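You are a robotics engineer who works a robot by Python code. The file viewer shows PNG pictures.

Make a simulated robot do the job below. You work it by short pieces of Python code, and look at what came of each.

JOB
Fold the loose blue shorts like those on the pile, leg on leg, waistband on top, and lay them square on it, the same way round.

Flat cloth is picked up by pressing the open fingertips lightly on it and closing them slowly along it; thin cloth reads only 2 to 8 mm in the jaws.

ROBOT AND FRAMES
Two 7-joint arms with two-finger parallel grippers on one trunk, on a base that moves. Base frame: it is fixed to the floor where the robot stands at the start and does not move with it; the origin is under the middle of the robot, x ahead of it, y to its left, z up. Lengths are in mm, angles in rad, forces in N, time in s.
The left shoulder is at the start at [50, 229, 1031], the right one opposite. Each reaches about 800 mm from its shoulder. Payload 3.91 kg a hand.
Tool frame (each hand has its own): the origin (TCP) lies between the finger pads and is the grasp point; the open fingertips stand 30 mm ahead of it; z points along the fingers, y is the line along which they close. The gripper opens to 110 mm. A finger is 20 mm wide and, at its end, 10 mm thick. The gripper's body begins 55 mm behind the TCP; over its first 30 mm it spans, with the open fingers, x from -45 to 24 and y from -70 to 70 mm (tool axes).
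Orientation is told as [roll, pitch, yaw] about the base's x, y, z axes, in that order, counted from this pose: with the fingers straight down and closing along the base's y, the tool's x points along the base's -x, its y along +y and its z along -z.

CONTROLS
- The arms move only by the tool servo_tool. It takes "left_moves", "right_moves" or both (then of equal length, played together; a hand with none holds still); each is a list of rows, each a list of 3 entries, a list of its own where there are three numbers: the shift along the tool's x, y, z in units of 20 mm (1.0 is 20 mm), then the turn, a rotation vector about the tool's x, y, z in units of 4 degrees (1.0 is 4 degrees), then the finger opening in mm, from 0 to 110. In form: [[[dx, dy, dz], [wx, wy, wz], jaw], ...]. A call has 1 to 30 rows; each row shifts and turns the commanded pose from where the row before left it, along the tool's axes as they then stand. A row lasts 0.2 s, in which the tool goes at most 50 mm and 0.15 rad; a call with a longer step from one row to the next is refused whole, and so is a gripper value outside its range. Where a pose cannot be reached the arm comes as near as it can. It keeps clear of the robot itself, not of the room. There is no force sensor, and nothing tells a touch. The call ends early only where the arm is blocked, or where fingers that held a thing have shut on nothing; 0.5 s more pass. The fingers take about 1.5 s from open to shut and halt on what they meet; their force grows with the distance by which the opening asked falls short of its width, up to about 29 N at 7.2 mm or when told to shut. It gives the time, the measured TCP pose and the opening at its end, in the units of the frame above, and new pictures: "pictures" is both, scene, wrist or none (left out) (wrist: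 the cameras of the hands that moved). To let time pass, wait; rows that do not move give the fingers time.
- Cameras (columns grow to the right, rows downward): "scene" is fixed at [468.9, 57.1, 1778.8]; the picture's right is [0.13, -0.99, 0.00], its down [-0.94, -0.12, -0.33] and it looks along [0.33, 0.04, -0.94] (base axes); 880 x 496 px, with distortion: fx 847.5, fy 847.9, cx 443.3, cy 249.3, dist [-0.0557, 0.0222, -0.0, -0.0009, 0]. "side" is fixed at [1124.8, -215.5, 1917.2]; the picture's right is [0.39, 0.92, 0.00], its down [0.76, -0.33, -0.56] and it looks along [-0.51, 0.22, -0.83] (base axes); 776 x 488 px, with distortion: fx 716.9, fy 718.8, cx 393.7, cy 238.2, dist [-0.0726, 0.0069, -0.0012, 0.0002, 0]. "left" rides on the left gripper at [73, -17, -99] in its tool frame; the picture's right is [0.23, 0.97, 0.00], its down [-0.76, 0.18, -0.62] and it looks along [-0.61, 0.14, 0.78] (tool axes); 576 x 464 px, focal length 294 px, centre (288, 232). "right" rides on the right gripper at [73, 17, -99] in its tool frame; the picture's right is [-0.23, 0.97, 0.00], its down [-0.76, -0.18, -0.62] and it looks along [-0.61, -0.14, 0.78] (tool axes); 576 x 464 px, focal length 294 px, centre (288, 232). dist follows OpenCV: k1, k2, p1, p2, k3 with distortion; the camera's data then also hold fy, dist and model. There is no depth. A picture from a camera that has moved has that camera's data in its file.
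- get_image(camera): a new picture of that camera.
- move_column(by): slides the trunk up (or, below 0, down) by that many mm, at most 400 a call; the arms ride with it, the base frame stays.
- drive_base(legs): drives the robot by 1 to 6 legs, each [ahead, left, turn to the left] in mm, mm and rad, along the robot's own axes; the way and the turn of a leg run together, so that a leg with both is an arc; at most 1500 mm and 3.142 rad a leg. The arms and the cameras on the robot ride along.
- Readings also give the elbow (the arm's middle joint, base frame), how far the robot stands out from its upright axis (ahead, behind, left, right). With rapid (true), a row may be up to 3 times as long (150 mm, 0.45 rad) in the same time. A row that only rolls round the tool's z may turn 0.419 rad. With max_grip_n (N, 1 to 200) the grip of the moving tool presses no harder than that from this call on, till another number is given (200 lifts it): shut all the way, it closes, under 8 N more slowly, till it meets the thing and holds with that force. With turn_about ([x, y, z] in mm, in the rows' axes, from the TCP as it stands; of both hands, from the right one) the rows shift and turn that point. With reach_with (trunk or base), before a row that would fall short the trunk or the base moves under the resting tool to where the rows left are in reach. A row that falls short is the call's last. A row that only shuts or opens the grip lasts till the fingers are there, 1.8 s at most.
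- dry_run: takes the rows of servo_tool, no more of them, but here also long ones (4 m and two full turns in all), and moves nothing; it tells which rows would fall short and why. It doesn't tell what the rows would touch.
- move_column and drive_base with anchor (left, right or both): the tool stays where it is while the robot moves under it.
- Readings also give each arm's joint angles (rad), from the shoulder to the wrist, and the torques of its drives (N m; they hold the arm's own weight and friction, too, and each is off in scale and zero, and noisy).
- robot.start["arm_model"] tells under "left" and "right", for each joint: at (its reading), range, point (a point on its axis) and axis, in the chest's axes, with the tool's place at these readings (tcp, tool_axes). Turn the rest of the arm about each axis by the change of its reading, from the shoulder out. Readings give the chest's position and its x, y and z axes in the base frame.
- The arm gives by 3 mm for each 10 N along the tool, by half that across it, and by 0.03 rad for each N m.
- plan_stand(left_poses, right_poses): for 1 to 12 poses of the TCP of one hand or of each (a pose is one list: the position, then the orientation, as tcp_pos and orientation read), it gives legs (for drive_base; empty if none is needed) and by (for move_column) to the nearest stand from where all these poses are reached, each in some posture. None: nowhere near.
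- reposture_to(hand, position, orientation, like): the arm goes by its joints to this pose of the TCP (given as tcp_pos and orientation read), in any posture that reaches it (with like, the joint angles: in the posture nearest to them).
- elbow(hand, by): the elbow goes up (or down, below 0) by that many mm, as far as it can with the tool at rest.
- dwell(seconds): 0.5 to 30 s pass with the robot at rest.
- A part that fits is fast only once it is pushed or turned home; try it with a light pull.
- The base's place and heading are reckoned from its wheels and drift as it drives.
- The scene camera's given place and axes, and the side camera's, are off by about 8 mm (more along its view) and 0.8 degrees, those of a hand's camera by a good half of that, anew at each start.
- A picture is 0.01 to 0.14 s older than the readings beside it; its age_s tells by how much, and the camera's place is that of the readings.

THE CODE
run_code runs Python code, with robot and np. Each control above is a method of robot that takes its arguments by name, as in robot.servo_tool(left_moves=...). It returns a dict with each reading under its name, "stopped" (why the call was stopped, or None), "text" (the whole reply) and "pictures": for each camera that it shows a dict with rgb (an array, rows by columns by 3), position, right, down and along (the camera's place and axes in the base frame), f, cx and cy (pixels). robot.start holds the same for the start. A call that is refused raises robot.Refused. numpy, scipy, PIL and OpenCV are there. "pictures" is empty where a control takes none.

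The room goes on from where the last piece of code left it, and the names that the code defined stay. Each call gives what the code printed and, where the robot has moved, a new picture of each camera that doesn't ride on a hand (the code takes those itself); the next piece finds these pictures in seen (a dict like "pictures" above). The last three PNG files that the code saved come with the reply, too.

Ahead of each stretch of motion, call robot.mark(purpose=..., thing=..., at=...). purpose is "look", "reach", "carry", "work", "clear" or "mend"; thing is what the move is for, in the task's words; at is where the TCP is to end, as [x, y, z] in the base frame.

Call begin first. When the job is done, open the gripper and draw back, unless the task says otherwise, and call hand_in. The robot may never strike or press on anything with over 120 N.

Request:
begin()

```text
The code runs in /workdir/runs/start0.
time: 0.0
left_tcp_pos: [383.8, 243.0, 1147.7]
left_orientation: [0.0, -0.009, -0.005]
left_width: 109.9
left_joint angles: [2.751, 0.714, -2.208, 1.606, 2.382, -1.801, 0.702]
left_joint torques: [8.85, -2.85, 3.89, -4.2, 0.02, 0.0, 0.07]
left_elbow: [154.0, 420.0, 1252.8]
right_tcp_pos: [333.0, -110.7, 1157.2]
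right_orientation: [0.003, -0.005, 0.002]
right_width: 109.9
right_joint angles: [2.688, 0.503, -1.937, 1.669, -0.613, 1.735, -2.082]
right_joint torques: [6.85, -1.01, 3.74, -3.26, -0.1, 0.09, -0.04]
right_elbow: [179.1, -362.0, 1280.1]
trunk travel left (down, up): [-251.0, 252.0]
robot x, y, heading: [0.9, 2.2, 0.004]
stands out: [430.0, 300.0, 490.0, 430.0]
chest position: [0.2, 0.1, 1030.9]
chest axes: [[1.0, 0.0, 0.0], [0.0, 1.0, 0.0], [0.0, 0.0, 1.0]]
at 0 s; pictures: scene, side
```

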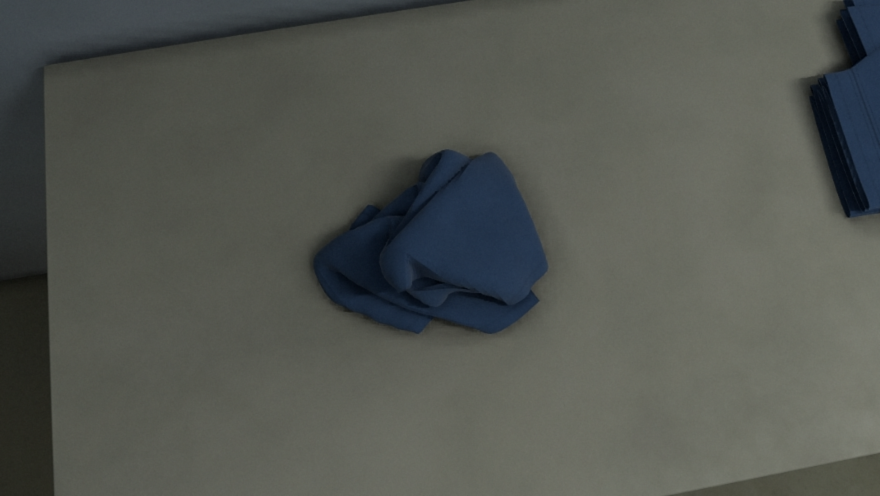

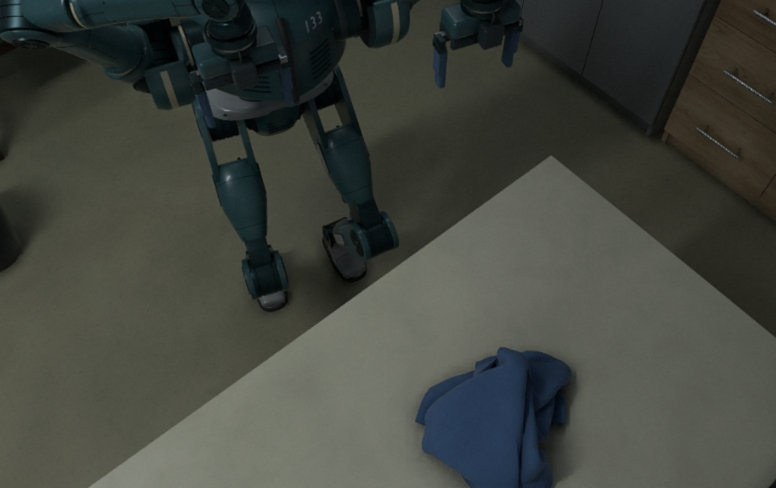

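```python
import numpy as np, cv2
from PIL import Image
s=robot.start
print(s.keys())
for k,v in s.items():
    if k not in('pictures','text'): print(k,v)
for n,p in s['pictures'].items():
    print(n,{k:v for k,v in p.items() if k!='rgb'})
def sv(name,rgb,box=None,sc=1,gain=1.6):
    a=rgb
    if box: a=a[box[1]:box[3],box[0]:box[2]]
    a=np.clip(255*(a/255.*gain)**0.9,0,255).astype(np.uint8)
    a=cv2.resize(a,None,fx=sc,fy=sc,interpolation=cv2.INTER_CUBIC)
    Image.fromarray(a).save(name)
sv('a.png',s['pictures']['scene']['rgb'],(290,120,580,360),4,2.2)
sv('b.png',s['pictures']['scene']['rgb'],(740,0,880,240),4,2.2)
sv('c.png',s['pictures']['side']['rgb'],(380,320,620,488),4,2.2)
```

```text
dict_keys(['stopped', 'text', 'time', 'left_tcp_pos', 'left_orientation', 'left_width', 'left_joint angles', 'left_joint torques', 'left_elbow', 'right_tcp_pos', 'right_orientation', 'right_width', 'right_joint angles', 'right_joint torques', 'right_elbow', 'trunk travel left (down, up)', 'robot x, y, heading', 'stands out', 'chest position', 'chest axes', 'pictures', 'arm_model'])
stopped None
time 0.0
left_tcp_pos [383.8, 243.0, 1147.7]
left_orientation [0.0, -0.009, -0.005]
left_width 109.9
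left_joint angles [2.751, 0.714, -2.208, 1.606, 2.382, -1.801, 0.702]
left_joint torques [8.85, -2.85, 3.89, -4.2, 0.02, 0.0, 0.07]
left_elbow [154.0, 420.0, 1252.8]
right_tcp_pos [333.0, -110.7, 1157.2]
right_orientation [0.003, -0.005, 0.002]
right_width 109.9
right_joint angles [2.688, 0.503, -1.937, 1.669, -0.613, 1.735, -2.082]
right_joint torques [6.85, -1.01, 3.74, -3.26, -0.1, 0.09, -0.04]
right_elbow [179.1, -362.0, 1280.1]
trunk travel left (down, up) [-251.0, 252.0]
robot x, y, heading [0.9, 2.2, 0.004]
stands out [430.0, 300.0, 490.0, 430.0]
chest position [0.2, 0.1, 1030.9]
chest axes [[1.0, 0.0, 0.0], [0.0, 1.0, 0.0], [0.0, 0.0, 1.0]]
arm_model {'left': {'at': [2.75116, 0.71314, -2.20749, 1.60658, 2.38168, -1.8017, 0.70092], 'range': [[-1.15192, 2.96706], [-0.40143, 2.56563], [-2.56563, 2.56563], [0.03491, 2.51327], [-2.86234, 2.86234], [-2.00713, 2.00713], [-3.00197, 3.00197]], 'point': [[50.0, 164.6, 0.0], [50.0, 229.0, 0.0], [76.8, 289.8, 65.0], [154.2, 419.6, 222.0], [231.5, 371.7, 258.8], [382.3, 242.9, 306.7], [382.7, 242.9, 251.7]], 'axis': [[0.0, -1.0, 0.0], [-0.9248, 0.0, 0.3805], [-0.2878, -0.6542, -0.6995], [0.5955, 0.4497, -0.6657], [-0.7392, 0.6311, -0.235], [-0.6483, -0.7614, -0.0054], [-0.0083, 0.0, 1.0]], 'slides': [False, False, False, False, False, False, False], 'tcp': [383.9, 242.9, 116.7], 'tool_axes': [[-1.0, 0.0044, -0.0083], [0.0044, 1.0, 0.0001], [0.0083, 0.0, -1.0]]}, 'right': {'at': [2.68833, 0.50231, -1.93749, 1.66836, -0.61209, 1.73433, -2.08131], 'range': [[-1.15192, 2.96706], [-0.40143, 2.56563], [-2.56563, 2.56563], [0.03491, 2.51327], [-2.86234, 2.86234], [-2.00713, 2.00713], [-3.00197, 3.00197]], 'point': [[50.0, -164.6, 0.0], [50.0, -229.0, 0.0], [85.7, -273.8, 73.3], [179.3, -361.9, 249.2], [234.0, -287.2, 281.6], [331.8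, -111.5, 316.2], [332.1, -111.3, 261.2]], 'axis': [[0.0, -1.0, 0.0], [0.8991, 0.0, -0.4378], [0.3838, -0.4815, 0.788], [-0.7637, 0.3142, 0.5639], [0.4792, 0.8612, 0.1692], [-0.8736, 0.4867, -0.0029], [0.0056, 0.0042, -1.0]], 'slides': [False, False, False, False, False, False, False], 'tcp': [332.8, -110.7, 126.2], 'tool_axes': [[-1.0, -0.0023, -0.0056], [-0.0023, 1.0, 0.0042], [0.0056, 0.0042, -1.0]]}}
scene {'position': array([ 468.9,   57.1, 1778.8]), 'right': array([ 0.1263, -0.992 ,  0.    ]), 'down': array([-0.9353, -0.119 , -0.3333]), 'along': array([ 0.3307,  0.0421, -0.9428]), 'f': 847.5, 'cx': 443.3, 'cy': 249.3, 'fy': 847.9, 'dist': array([-0.0557,  0.0222, -0.    , -0.0009,  0.    ]), 'model': 'radial', 'age_s': 0.05}
right {'position': array([ 258.7,  -93.7, 1255.6]), 'right': array([0.2244, 0.9745, 0.0061]), 'down': array([ 0.7586, -0.1786,  0.6266]), 'along': array([ 0.6116, -0.1361, -0.7793]), 'f': 293.8, 'cx': 288.0, 'cy': 232.0, 'age_s': 0.029}
left {'position': array([ 310.4,  226.5, 1245.9]), 'right': array([-0.2233,  0.9747, -0.001 ]), 'down': array([0.7572, 0.1741, 0.6296]), 'along': array([ 0.6139,  0.1398, -0.7769]), 'f': 293.8, 'cx': 288.0, 'cy': 232.0, 'age_s': 0.035}
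side {'position': array([1124.8, -215.5, 1917.2]), 'right': array([0.3949, 0.9187, 0.    ]), 'down': array([ 0.7619, -0.3275, -0.5588]), 'along': array([-0.5134,  0.2207, -0.8293]), 'f': 716.9, 'cx': 393.7, 'cy': 238.2, 'fy': 718.8, 'dist': array([-0.0726,  0.0069, -0.0012,  0.0002,  0.    ]), 'model': 'radial', 'age_s': 0.05}
at 0 s; pictures: a.png, b.png, c.png
```

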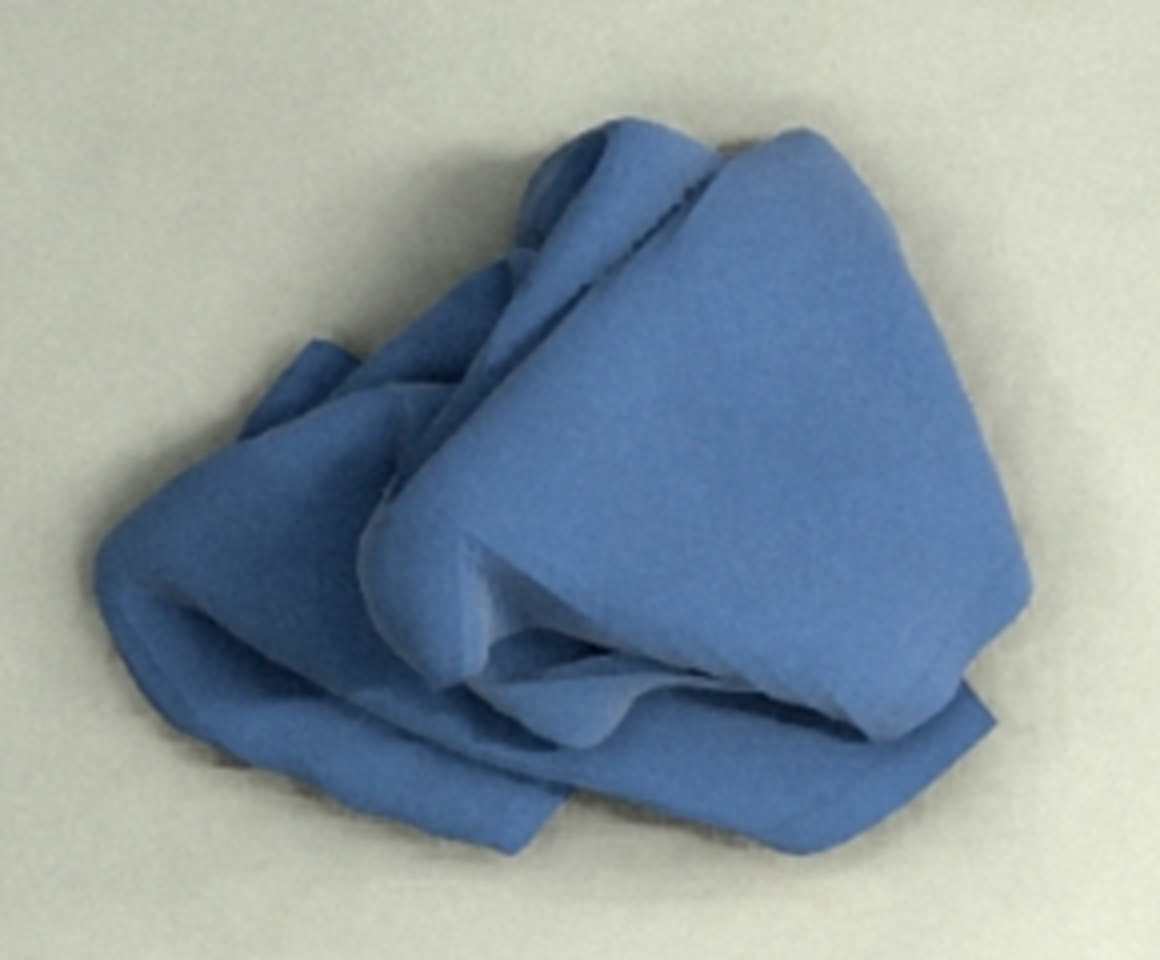

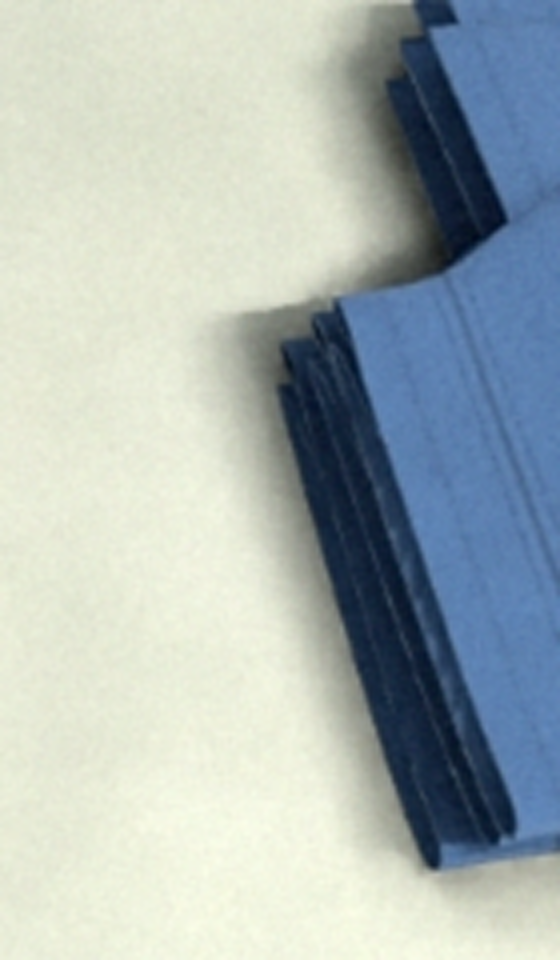

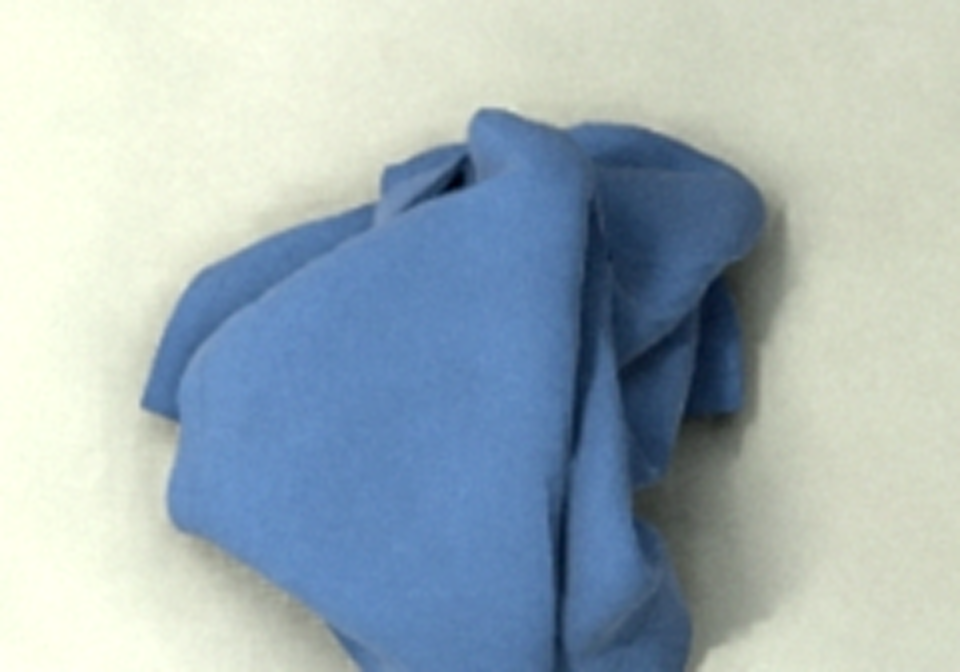

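```python
sv('a.png',s['pictures']['left']['rgb'],None,2,1.8)
sv('b.png',s['pictures']['right']['rgb'],None,2,1.8)
print(s['text'])
print([m for m in dir(robot) if not m.startswith('_')])
```

```text
time: 0.0
left_tcp_pos: [383.8, 243.0, 1147.7]
left_orientation: [0.0, -0.009, -0.005]
left_width: 109.9
left_joint angles: [2.751, 0.714, -2.208, 1.606, 2.382, -1.801, 0.702]
left_joint torques: [8.85, -2.85, 3.89, -4.2, 0.02, 0.0, 0.07]
left_elbow: [154.0, 420.0, 1252.8]
right_tcp_pos: [333.0, -110.7, 1157.2]
right_orientation: [0.003, -0.005, 0.002]
right_width: 109.9
right_joint angles: [2.688, 0.503, -1.937, 1.669, -0.613, 1.735, -2.082]
right_joint torques: [6.85, -1.01, 3.74, -3.26, -0.1, 0.09, -0.04]
right_elbow: [179.1, -362.0, 1280.1]
trunk travel left (down, up): [-251.0, 252.0]
robot x, y, heading: [0.9, 2.2, 0.004]
stands out: [430.0, 300.0, 490.0, 430.0]
chest position: [0.2, 0.1, 1030.9]
chest axes: [[1.0, 0.0, 0.0], [0.0, 1.0, 0.0], [0.0, 0.0, 1.0]]
['Refused', 'start']
at 0 s; pictures: a.png, b.png
```

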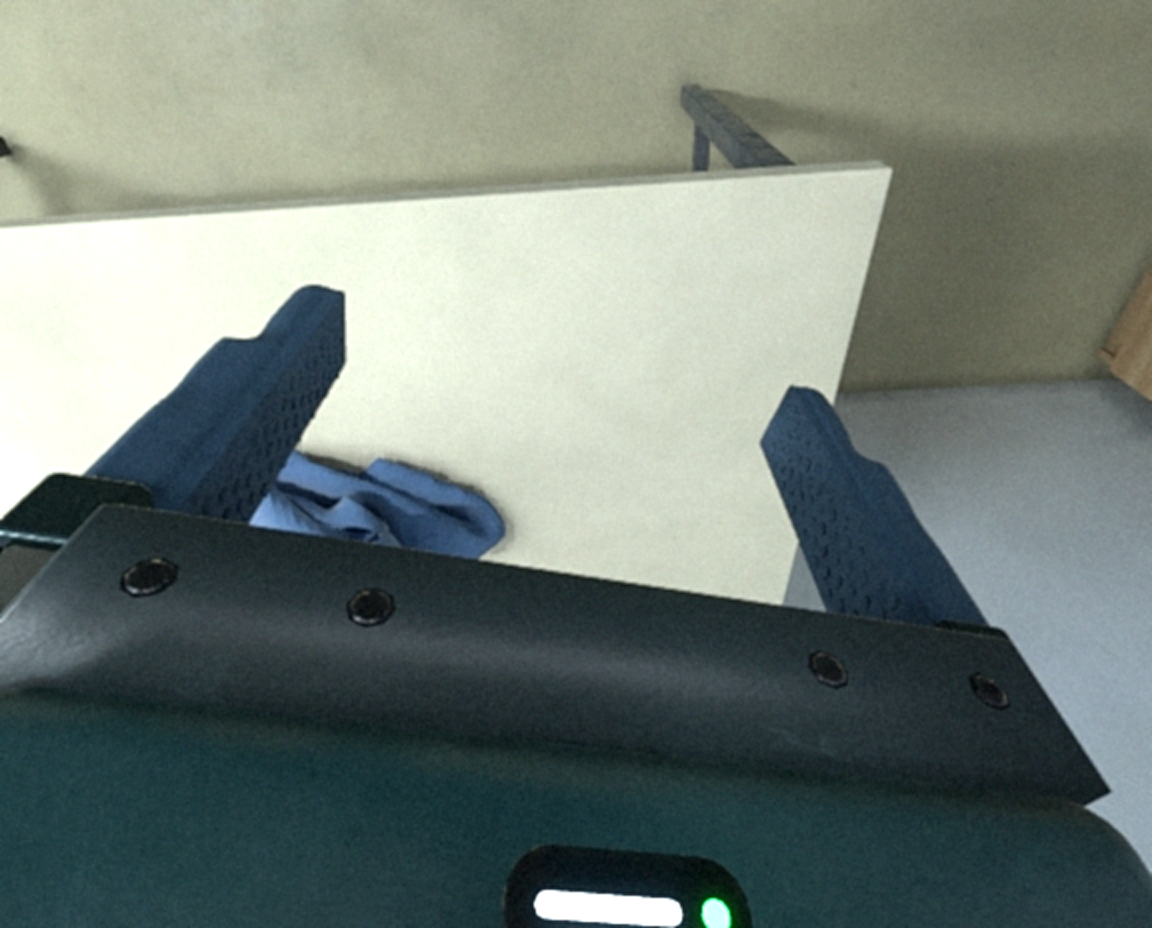

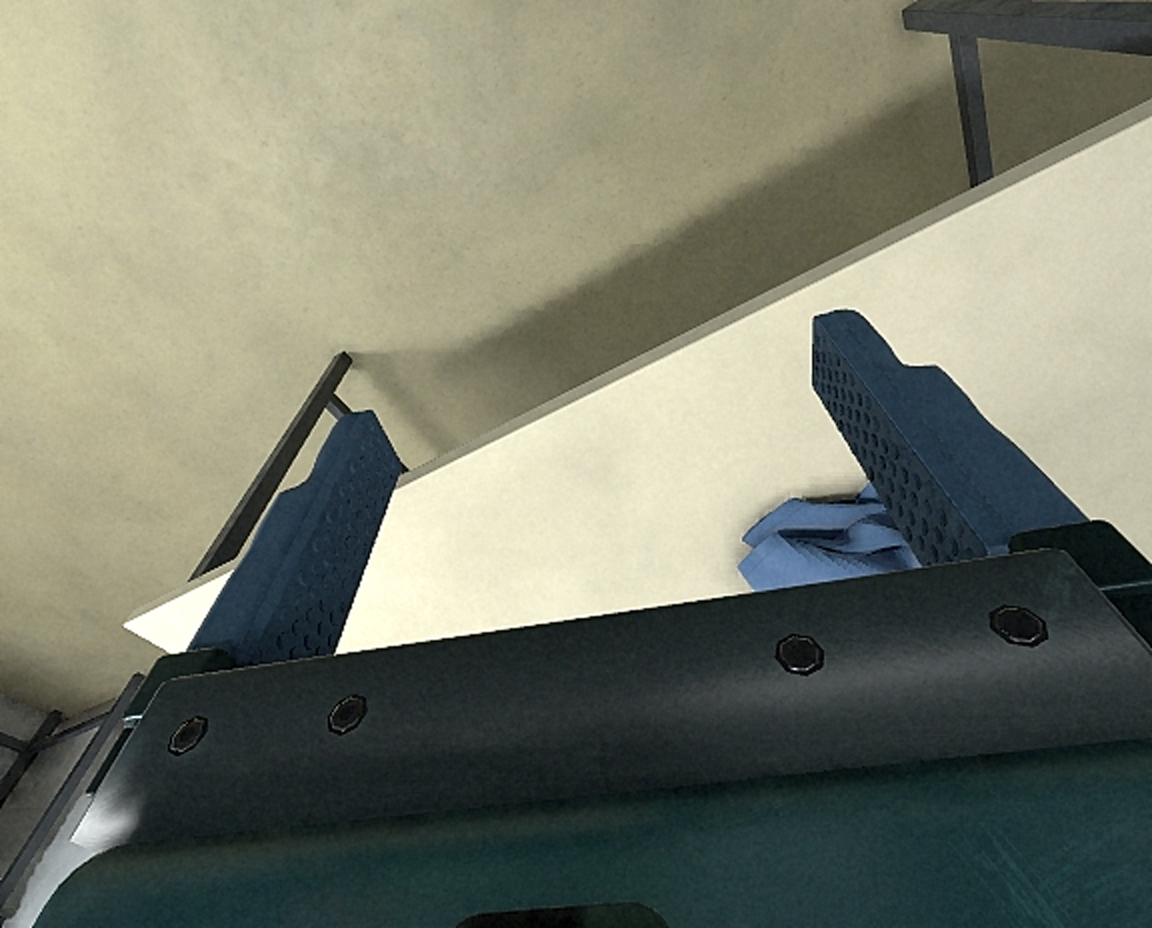

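```python
def ray(p,u,v):
    fy=p.get('fy',p['f'])
    K=np.array([[p['f'],0,p['cx']],[0,fy,p['cy']],[0,0,1]])
    d=np.array(p.get('dist',np.zeros(5)),float)
    x,y=cv2.undistortPoints(np.array([[[u,v]]],float),K,d)[0,0]
    r=x*np.array(p['right'])+y*np.array(p['down'])+np.array(p['along'])
    return np.array(p['position'],float),r/np.linalg.norm(r)
def onz(p,u,v,z):
    o,r=ray(p,u,v); return o+r*(z-o[2])/r[2]
def proj(p,X):
    X=np.atleast_2d(np.array(X,float))-p['position']
    c=np.stack([X@p['right'],X@p['down'],X@p['along']],1)
    fy=p.get('fy',p['f'])
    K=np.array([[p['f'],0,p['cx']],[0,fy,p['cy']],[0,0,1]])
    d=np.array(p.get('dist',np.zeros(5)),float)
    return cv2.projectPoints(c,np.zeros(3),np.zeros(3),K,d)[0][:,0]
def tri(*obs):
    A=np.zeros((3,3));b=np.zeros(3);R=[]
    for p,u,v in obs:
        o,r=ray(p,u,v);M=np.eye(3)-np.outer(r,r);A+=M;b+=M@o;R.append((o,M))
    X=np.linalg.solve(A,b)
    return X.round(1),[round(float(np.linalg.norm(M@(X-o))),1) for o,M in R]
P=s['pictures'];SC=P['scene'];SD=P['side']
print('corner',tri((SD,551,156),(P['left'],445,84)))
print('c1',tri((SC,290+997/4,120+722/4),(SD,380+141/4,320+405/4),(P['right'],742/2,540/2)))
print('c1',tri((SC,290+997/4,120+722/4),(SD,380+141/4,320+405/4)))
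print('c2',tri((SC,290+515/4,120+853/4),(SD,380+385/4,320+168/4),(P['left'],380/2,459/2)))
print('c3',tri((SC,290+316/4,120+339/4),(SD,380+742/4,320+412/4)))
print('peak',tri((SC,290+440/4,120+688/4),(SD,380+482/4,320+110/4)))
for z in (730,750,770):
    print(z,[onz(SC,u,v,z).round() for u,v in[(44,66),(470,0),(54,495),(670,495),(879,453)]],onz(SD,551,156,z).round(),onz(SD,90,487,z).round(),onz(SD,775,337,z).round())
```

```text
corner (array([358.8, 471.6, 776.7]), [0.4, 0.4])
c1 (array([768.1, -21.5, 793.1]), [3.8, 4.4, 5.2])
c1 (array([767.4, -23.3, 782.3]), [0.2, 0.2])
c2 (array([711.4, 116.5, 782.9]), [3.3, 1.8, 2.1])
c3 (array([867.7, 203.2, 777.9]), [0.3, 0.3])
peak (array([734.2, 140.3, 860.5]), [0.1, 0.1])
730 [array([1042.,  710.,  730.]), array([1228.,  114.,  730.]), array([466., 530., 730.]), array([ 561., -206.,  730.]), array([ 641., -461.,  730.])] [328. 499. 730.] [ 646. -555.  730.] [875. 666. 730.]
750 [array([1031.,  697.,  750.]), array([1213.,  113.,  750.]), array([466., 521., 750.]), array([ 559., -201.,  750.]), array([ 638., -451.,  750.])] [341. 487. 750.] [ 654. -549.  750.] [879. 651. 750.]
770 [array([1020.,  685.,  770.]), array([1199.,  112.,  770.]), array([466., 512., 770.]), array([ 558., -196.,  770.]), array([ 635., -441.,  770.])] [354. 475. 770.] [ 662. -544.  770.] [883. 636. 770.]
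at 0 s; pictures: none, as the robot has not moved
```

```python
ZT=775.
# table edges from scene
pts={k:onz(SC,*uv,ZT) for k,uv in dict(farleft=(44,66),far2=(470,0),left2=(54,495),near1=(670,495),near2=(879,453)).items()}
pts['nl']=onz(SD,551,156,ZT);pts['n3']=onz(SD,90,487,ZT);pts['l3']=onz(SD,775,337,ZT)
for k,v in pts.items(): print(k,v.round())
def ang(a,b): d=pts[b]-pts[a]; return np.arctan2(d[1],d[0])
print(ang('left2','farleft'),ang('nl','l3'),ang('n3','nl')-np.pi/2,ang('far2','farleft')-np.pi/2,ang('near2','near1')-np.pi/2)
TH=0.298
O=np.array([357.,472.,0]);U=np.array([np.cos(TH),np.sin(TH),0]);V=np.array([-np.sin(TH),np.cos(TH),0]);Z=np.array([0,0,1.])
RT=np.stack([U,V,Z],1)
def T2B(p): return O+np.array(p,float)@RT.T
def B2T(p): return (np.array(p,float)-O)@RT
def top(p,z=ZT,ur=(-50,750),vr=(-1400,50),res=1.2,gain=2.0,grid=100,name=None):
    us=np.arange(ur[1],ur[0],-res);vs=np.arange(vr[1],vr[0],-res)
    uu,vv=np.meshgrid(us,vs,indexing='ij')
    X=T2B(np.stack([uu.ravel(),vv.ravel(),np.full(uu.size,z)],1))
    c=X-p['position'];d=c@p['along'];x=c@p['right']/d;y=c@p['down']/d
    k=np.array(p.get('dist',np.zeros(5)));r2=x*x+y*y;f=1+k[0]*r2+k[1]*r2*r2
    xd=x*f+2*k[2]*x*y+k[3]*(r2+2*x*x);yd=y*f+k[2]*(r2+2*y*y)+2*k[3]*x*y
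    mx=(xd*p['f']+p['cx']);my=(yd*p.get('fy',p['f'])+p['cy']);mx[d<=0]=-9
    a=cv2.remap(p['rgb'],mx.reshape(uu.shape).astype(np.float32),my.reshape(uu.shape).astype(np.float32),cv2.INTER_CUBIC)
    a=np.clip(255*(a/255.*gain)**0.9,0,255).astype(np.uint8).copy()
    if grid:
        for u in np.arange(np.ceil(ur[0]/grid)*grid,ur[1],grid):
            r=int(round((ur[1]-u)/res));cv2.putText(a,str(int(u)),(2,r+4),0,0.45,(255,0,0),1)
            for v in np.arange(np.ceil(vr[0]/grid)*grid,vr[1],grid):
                cc=int(round((vr[1]-v)/res));cv2.drawMarker(a,(cc,r),(255,60,60),0,7,1)
        for v in np.arange(np.ceil(vr[0]/grid)*grid,vr[1],grid):
            cc=int(round((vr[1]-v)/res));cv2.putText(a,str(int(v)),(cc-18,12),0,0.45,(255,0,0),1)
    if name: Image.fromarray(a).save(name)
    return a
top(SC,name='a.png');top(SD,name='b.png')
sv('c.png',SD['rgb'],(100,0,560,340),2.5,2.5)
print('feet',onz(SD,272,308,20).round(),onz(SD,353,280,20).round())
print('right corner',B2T(onz(P['right'],62,313,ZT)).round())
print('robot',B2T([0,0,0]).round())
```

```text
farleft [1017.  682.  775.]
far2 [1195.  112.  775.]
left2 [466. 509. 775.]
near1 [ 557. -194.  775.]
near2 [ 634. -439.  775.]
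nl [358. 472. 775.]
n3 [ 664. -542.  775.]
l3 [884. 633. 775.]
0.30304062957875577 0.2957824948911761 0.29327617465654865 0.3024567967942473 0.30369642705387045
feet [  38. -146.   20.] [ 43. 113.  20.]
right corner [   11. -1364.   775.]
robot [-480. -346.    0.]
at 0 s; pictures: a.png, b.png, c.png
```

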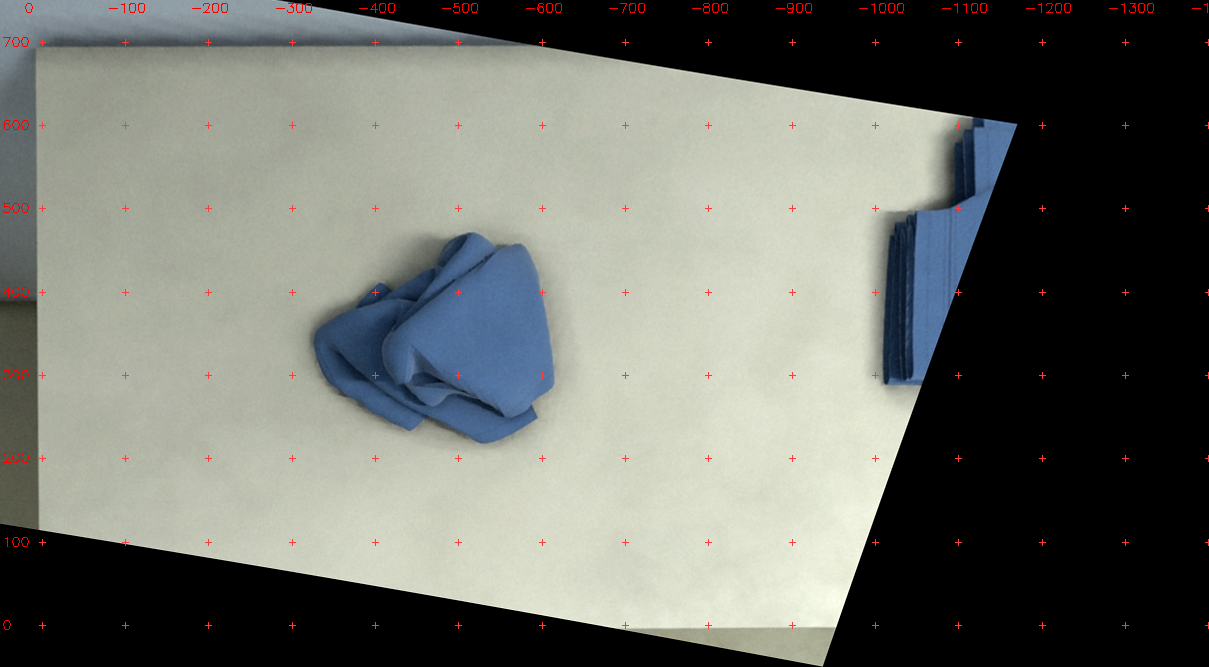

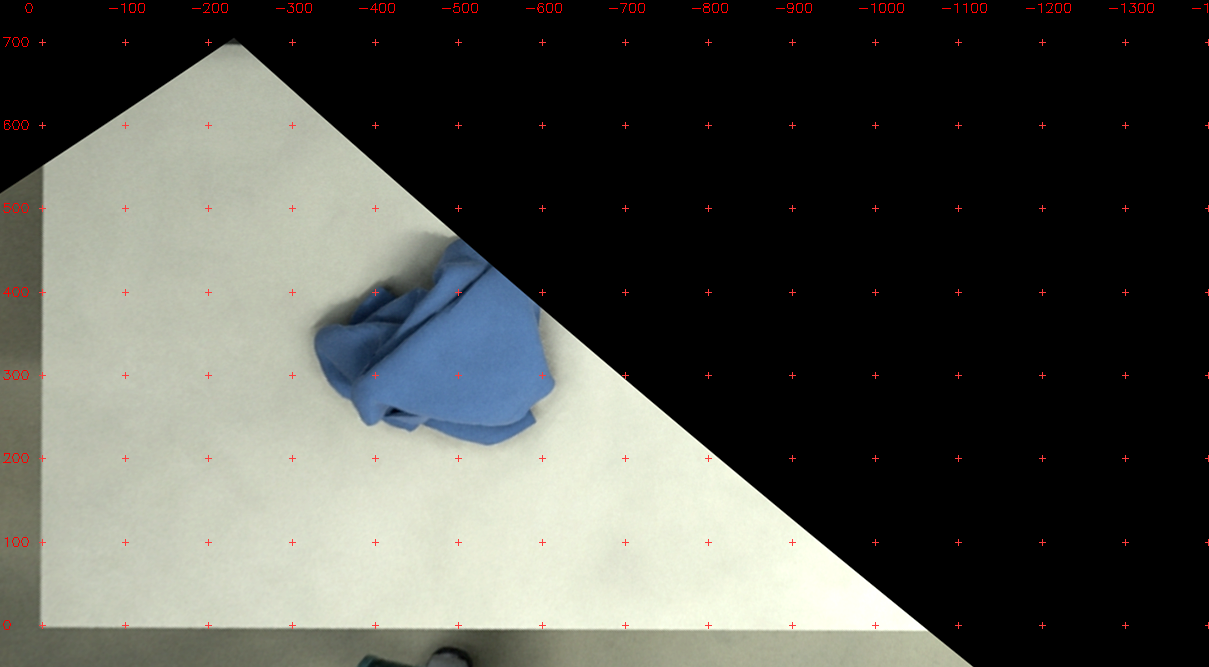

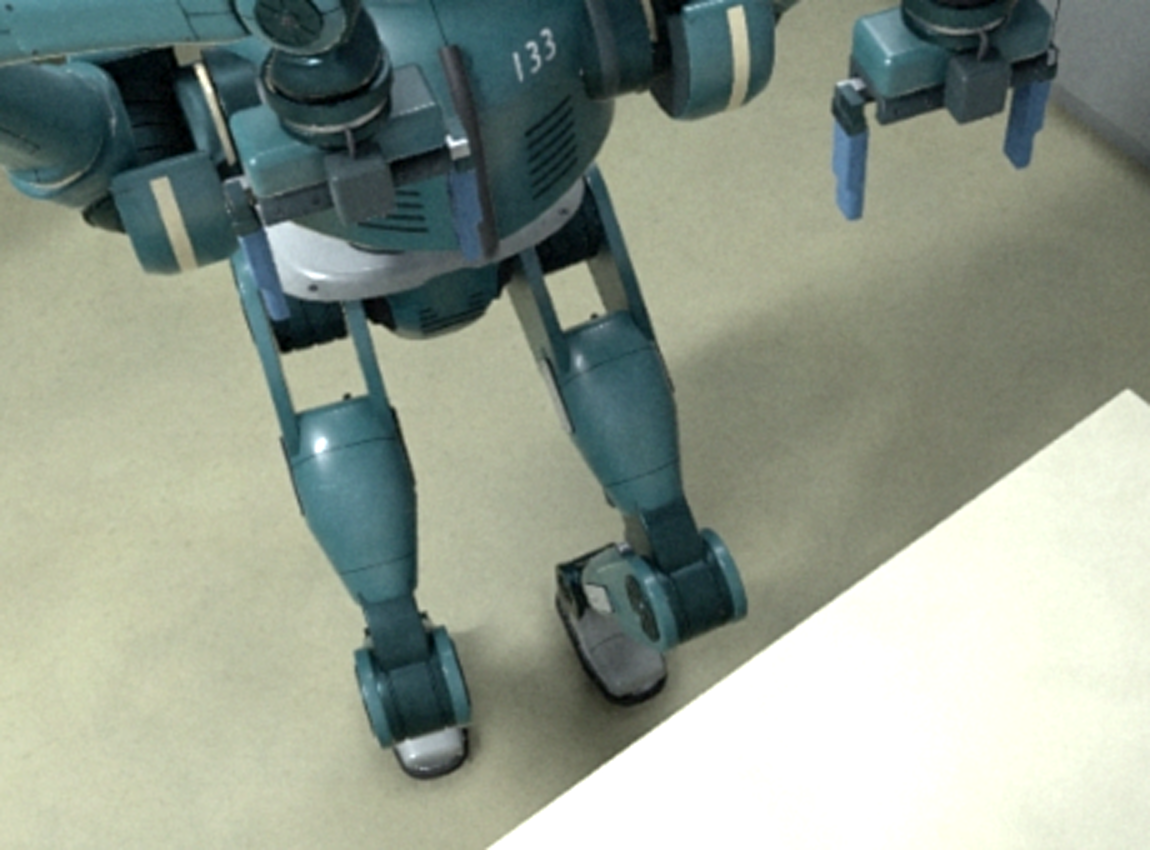

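```python
for pts_ in ([(250,-350,805)],[(450,-400,805)],[(550,-400,805)],[(650,-400,805)]):
    lp=[list(T2B(p))+[0,0,TH] for p in pts_]
    rp=[list(T2B(np.array(p)+[0,-300,0]))+[0,0,TH] for p in pts_]
    try:
        r=robot.plan_stand(left_poses=lp,right_poses=rp);print(r['text'] if r else r)
    except robot.Refused as e: print('ref',e)
```

```text
legs: [[300.0, 0.0, 0.0]]
by: 0.0
legs: [[375.0, -75.0, 0.0], [0.0, 0.0, 0.262]]
by: 0.0
legs: None
by: None
legs: None
by: None
at 0 s; pictures: scene, side
```

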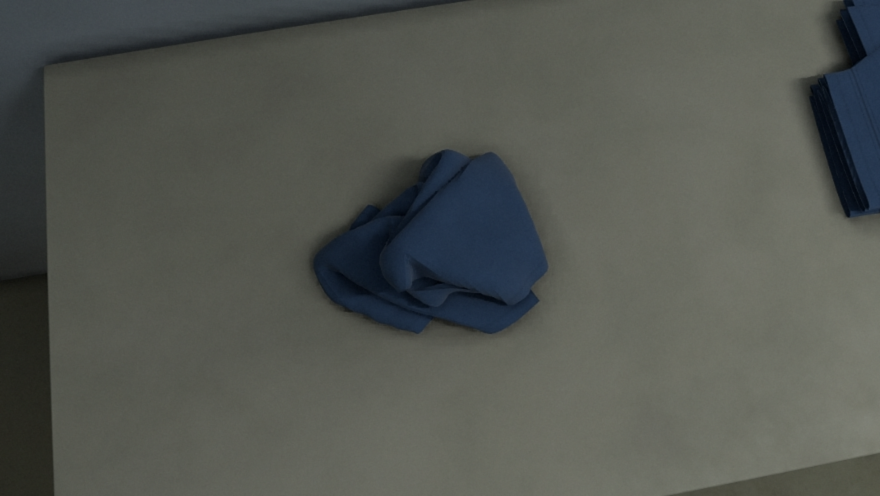

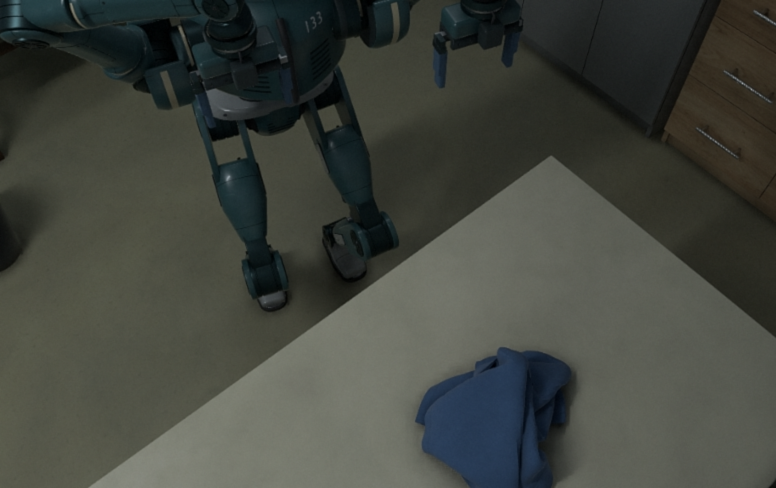

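```python
def avg(cam,n=12):
    acc=None
    for i in range(n):
        p=robot.get_image(camera=cam)['pictures'][cam]
        acc=p['rgb'].astype(float) if acc is None else acc+p['rgb']
    q=dict(p);q['rgb']=(acc/n).astype(np.float32);return q
def enh(name,rgb,box,sc,gain=2.4,sharp=1.5):
    a=rgb[box[1]:box[3],box[0]:box[2]].astype(np.float32)
    a=cv2.resize(a,None,fx=sc,fy=sc,interpolation=cv2.INTER_CUBIC)
    a=a+sharp*(a-cv2.GaussianBlur(a,(0,0),sc*1.5))
    a=np.clip(255*(np.clip(a,0,None)/255.*gain)**0.85,0,255).astype(np.uint8)
    Image.fromarray(a).save(name)
A=avg('scene',20);B=avg('side',20)
enh('a.png',A['rgb'],(300,135,560,345),5)
enh('b.png',B['rgb'],(400,335,590,488),6,1.9)
enh('c.png',A['rgb'],(780,0,880,230),5)
```

```text
at 0 s; pictures: a.png, b.png, c.png
```

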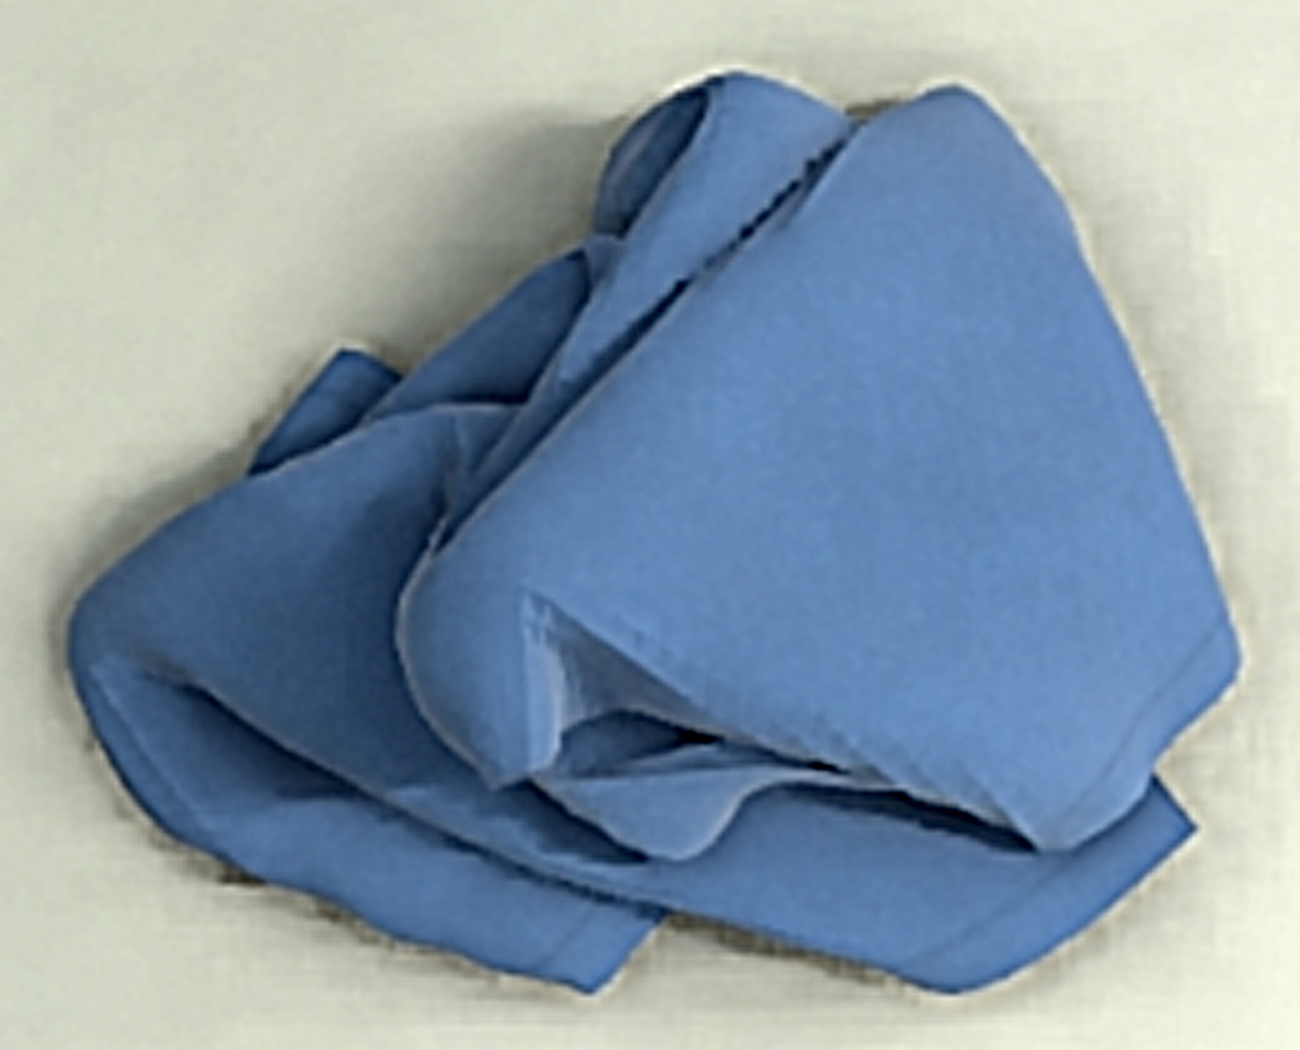

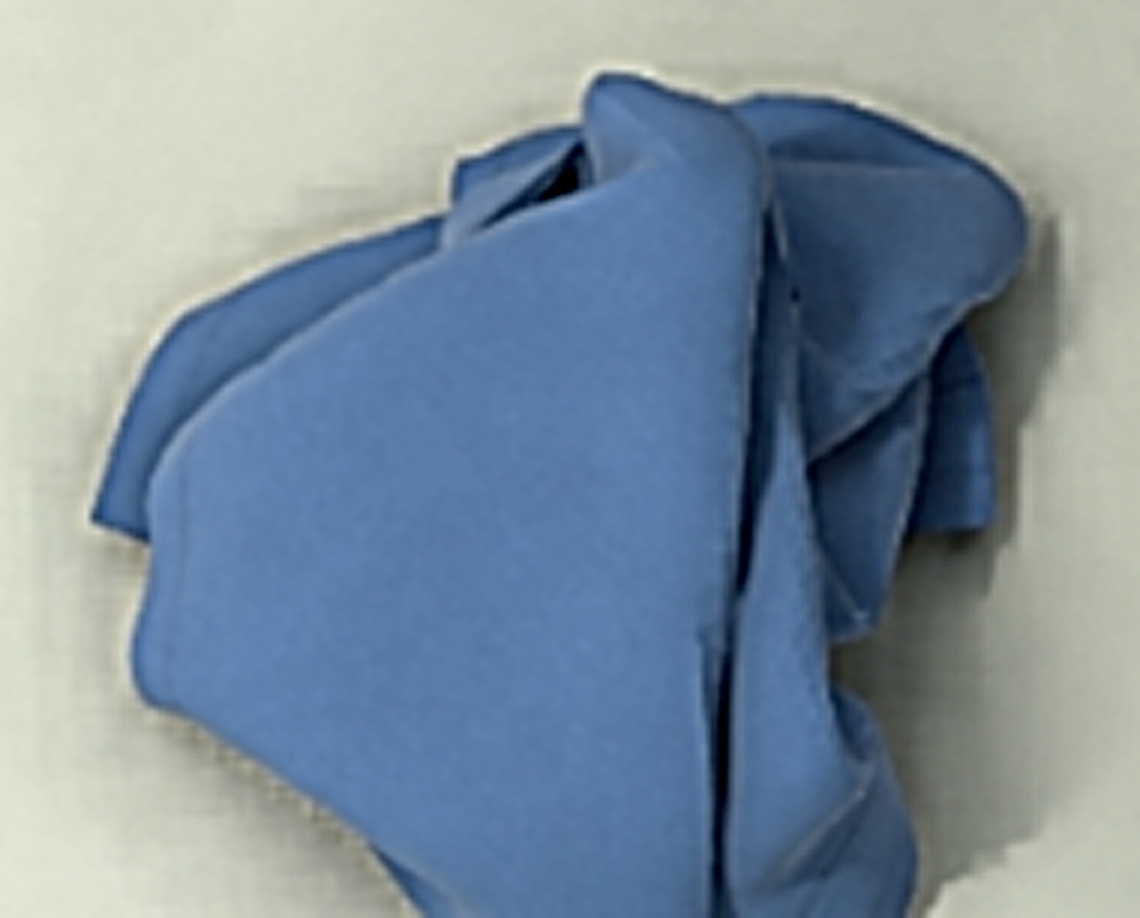

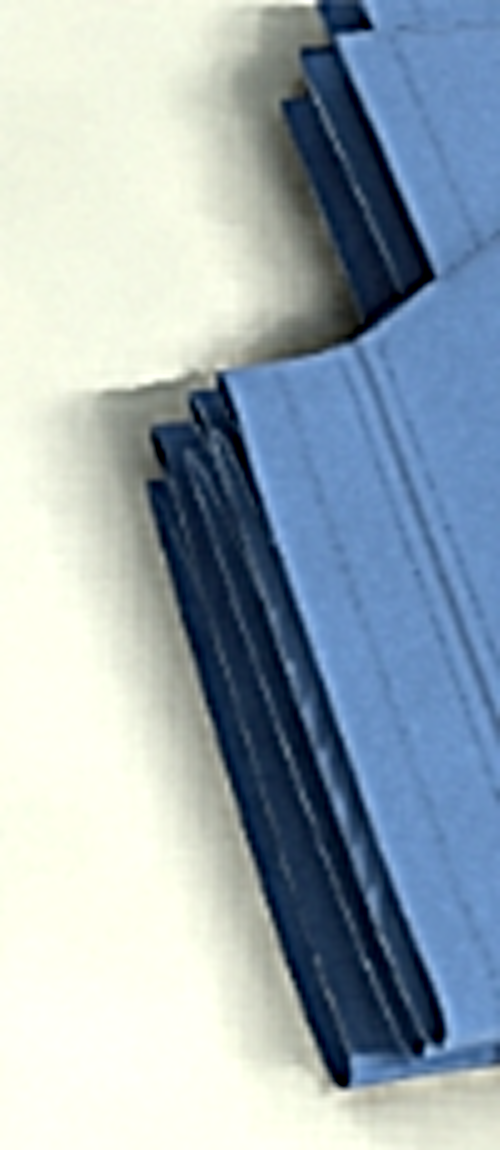

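```python
from scipy.spatial.transform import Rotation as Rot, Slerp
from scipy.interpolate import PchipInterpolator, CubicSpline
R0=np.diag([-1.,1,-1])
def rpy2R(o): return Rot.from_euler('xyz',o).as_matrix()@R0
def R2rpy(R): return Rot.from_matrix(R@R0).as_euler('xyz')
last=dict(s)
def upd(r):
    for k,v in r.items():
        if k not in('pictures','text'): last[k]=v
    return r
def poseT(h):
    return B2T(last[h+'_tcp_pos']), RT.T@rpy2R(last[h+'_orientation'])
def show():
    for h in('left','right'):
        p,R=poseT(h);print(h,p.round(1),'rpyT',R2rpy(R).round(2),'w',last[h+'_width'],'q',np.round(last[h+'_joint angles'],2),'elb',B2T(last[h+'_elbow']).round())
    x,y,a=last['robot x, y, heading'];print('t',last['time'],'base',B2T([x,y,0]).round(1)[:2],round(a-TH,3),'chest z',last['chest position'][2],'stopped',last['stopped'])
def legto(u,v,hd=0):
    x,y,a=last['robot x, y, heading'];t=T2B([u,v,0]);th=TH+hd-a
    d=np.array([t[0]-x,t[1]-y]);c=-(a+th/2)
    d=np.array([[np.cos(c),-np.sin(c)],[np.sin(c),np.cos(c)]])@d/np.sinc(th/2/np.pi)
    return [float(d[0]),float(d[1]),float(th)]
leg=legto(-170,-530);print(leg)
robot.mark(purpose='reach',thing='loose blue shorts',at=[float(x) for x in T2B([214,-287,1148])])
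r=upd(robot.drive_base(legs=[leg]));print(r['text']);show()
L=avg('left',6);Rr=avg('right',6)
sv('a.png',L['rgb'],None,2,1.5);sv('b.png',Rr['rgb'],None,2,1.5)
```

```text
[333.38105925911435, -138.79612907713278, 0.294]
time: 2.6
left_tcp_pos: [654.6, 250.5, 1147.6]
left_orientation: [0.0, -0.009, 0.283]
left_width: 109.9
left_joint angles: [2.751, 0.712, -2.208, 1.606, 2.382, -1.801, 0.702]
left_joint torques: [8.92, -2.68, 3.86, -4.3, 0.0, -0.02, 0.0]
left_elbow: [384.2, 355.0, 1252.9]
right_tcp_pos: [705.9, -102.8, 1157.0]
right_orientation: [0.003, -0.005, 0.29]
right_width: 109.9
right_joint angles: [2.688, 0.503, -1.937, 1.669, -0.613, 1.735, -2.082]
right_joint torques: [6.94, -0.65, 3.67, -3.17, -0.1, 0.09, -0.04]
right_elbow: [630.0, -386.9, 1280.0]
trunk travel left (down, up): [-251.0, 252.0]
robot x, y, heading: [357.3, -88.5, 0.286]
stands out: [430.0, 300.0, 490.0, 430.0]
chest position: [355.5, -91.2, 1030.9]
chest axes: [[0.9589, 0.2837, -0.0003], [-0.2837, 0.9589, 0.0], [0.0003, 0.0001, 1.0]]
left [ 219.4 -299.1 1147.6] rpyT [ 0.   -0.01 -0.02] w 109.9 q [ 2.75  0.71 -2.21  1.61  2.38 -1.8   0.7 ] elb [  -8. -120. 1253.]
right [ 164.8 -651.9 1157. ] rpyT [ 0.   -0.   -0.01] w 109.9 q [ 2.69  0.5  -1.94  1.67 -0.61  1.74 -2.08] elb [   9. -901. 1280.]
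t 2.6 base [-164.3 -535.9] -0.012 chest z 1030.9 stopped None
at 3 s; pictures: scene, side, a.png, b.png
```

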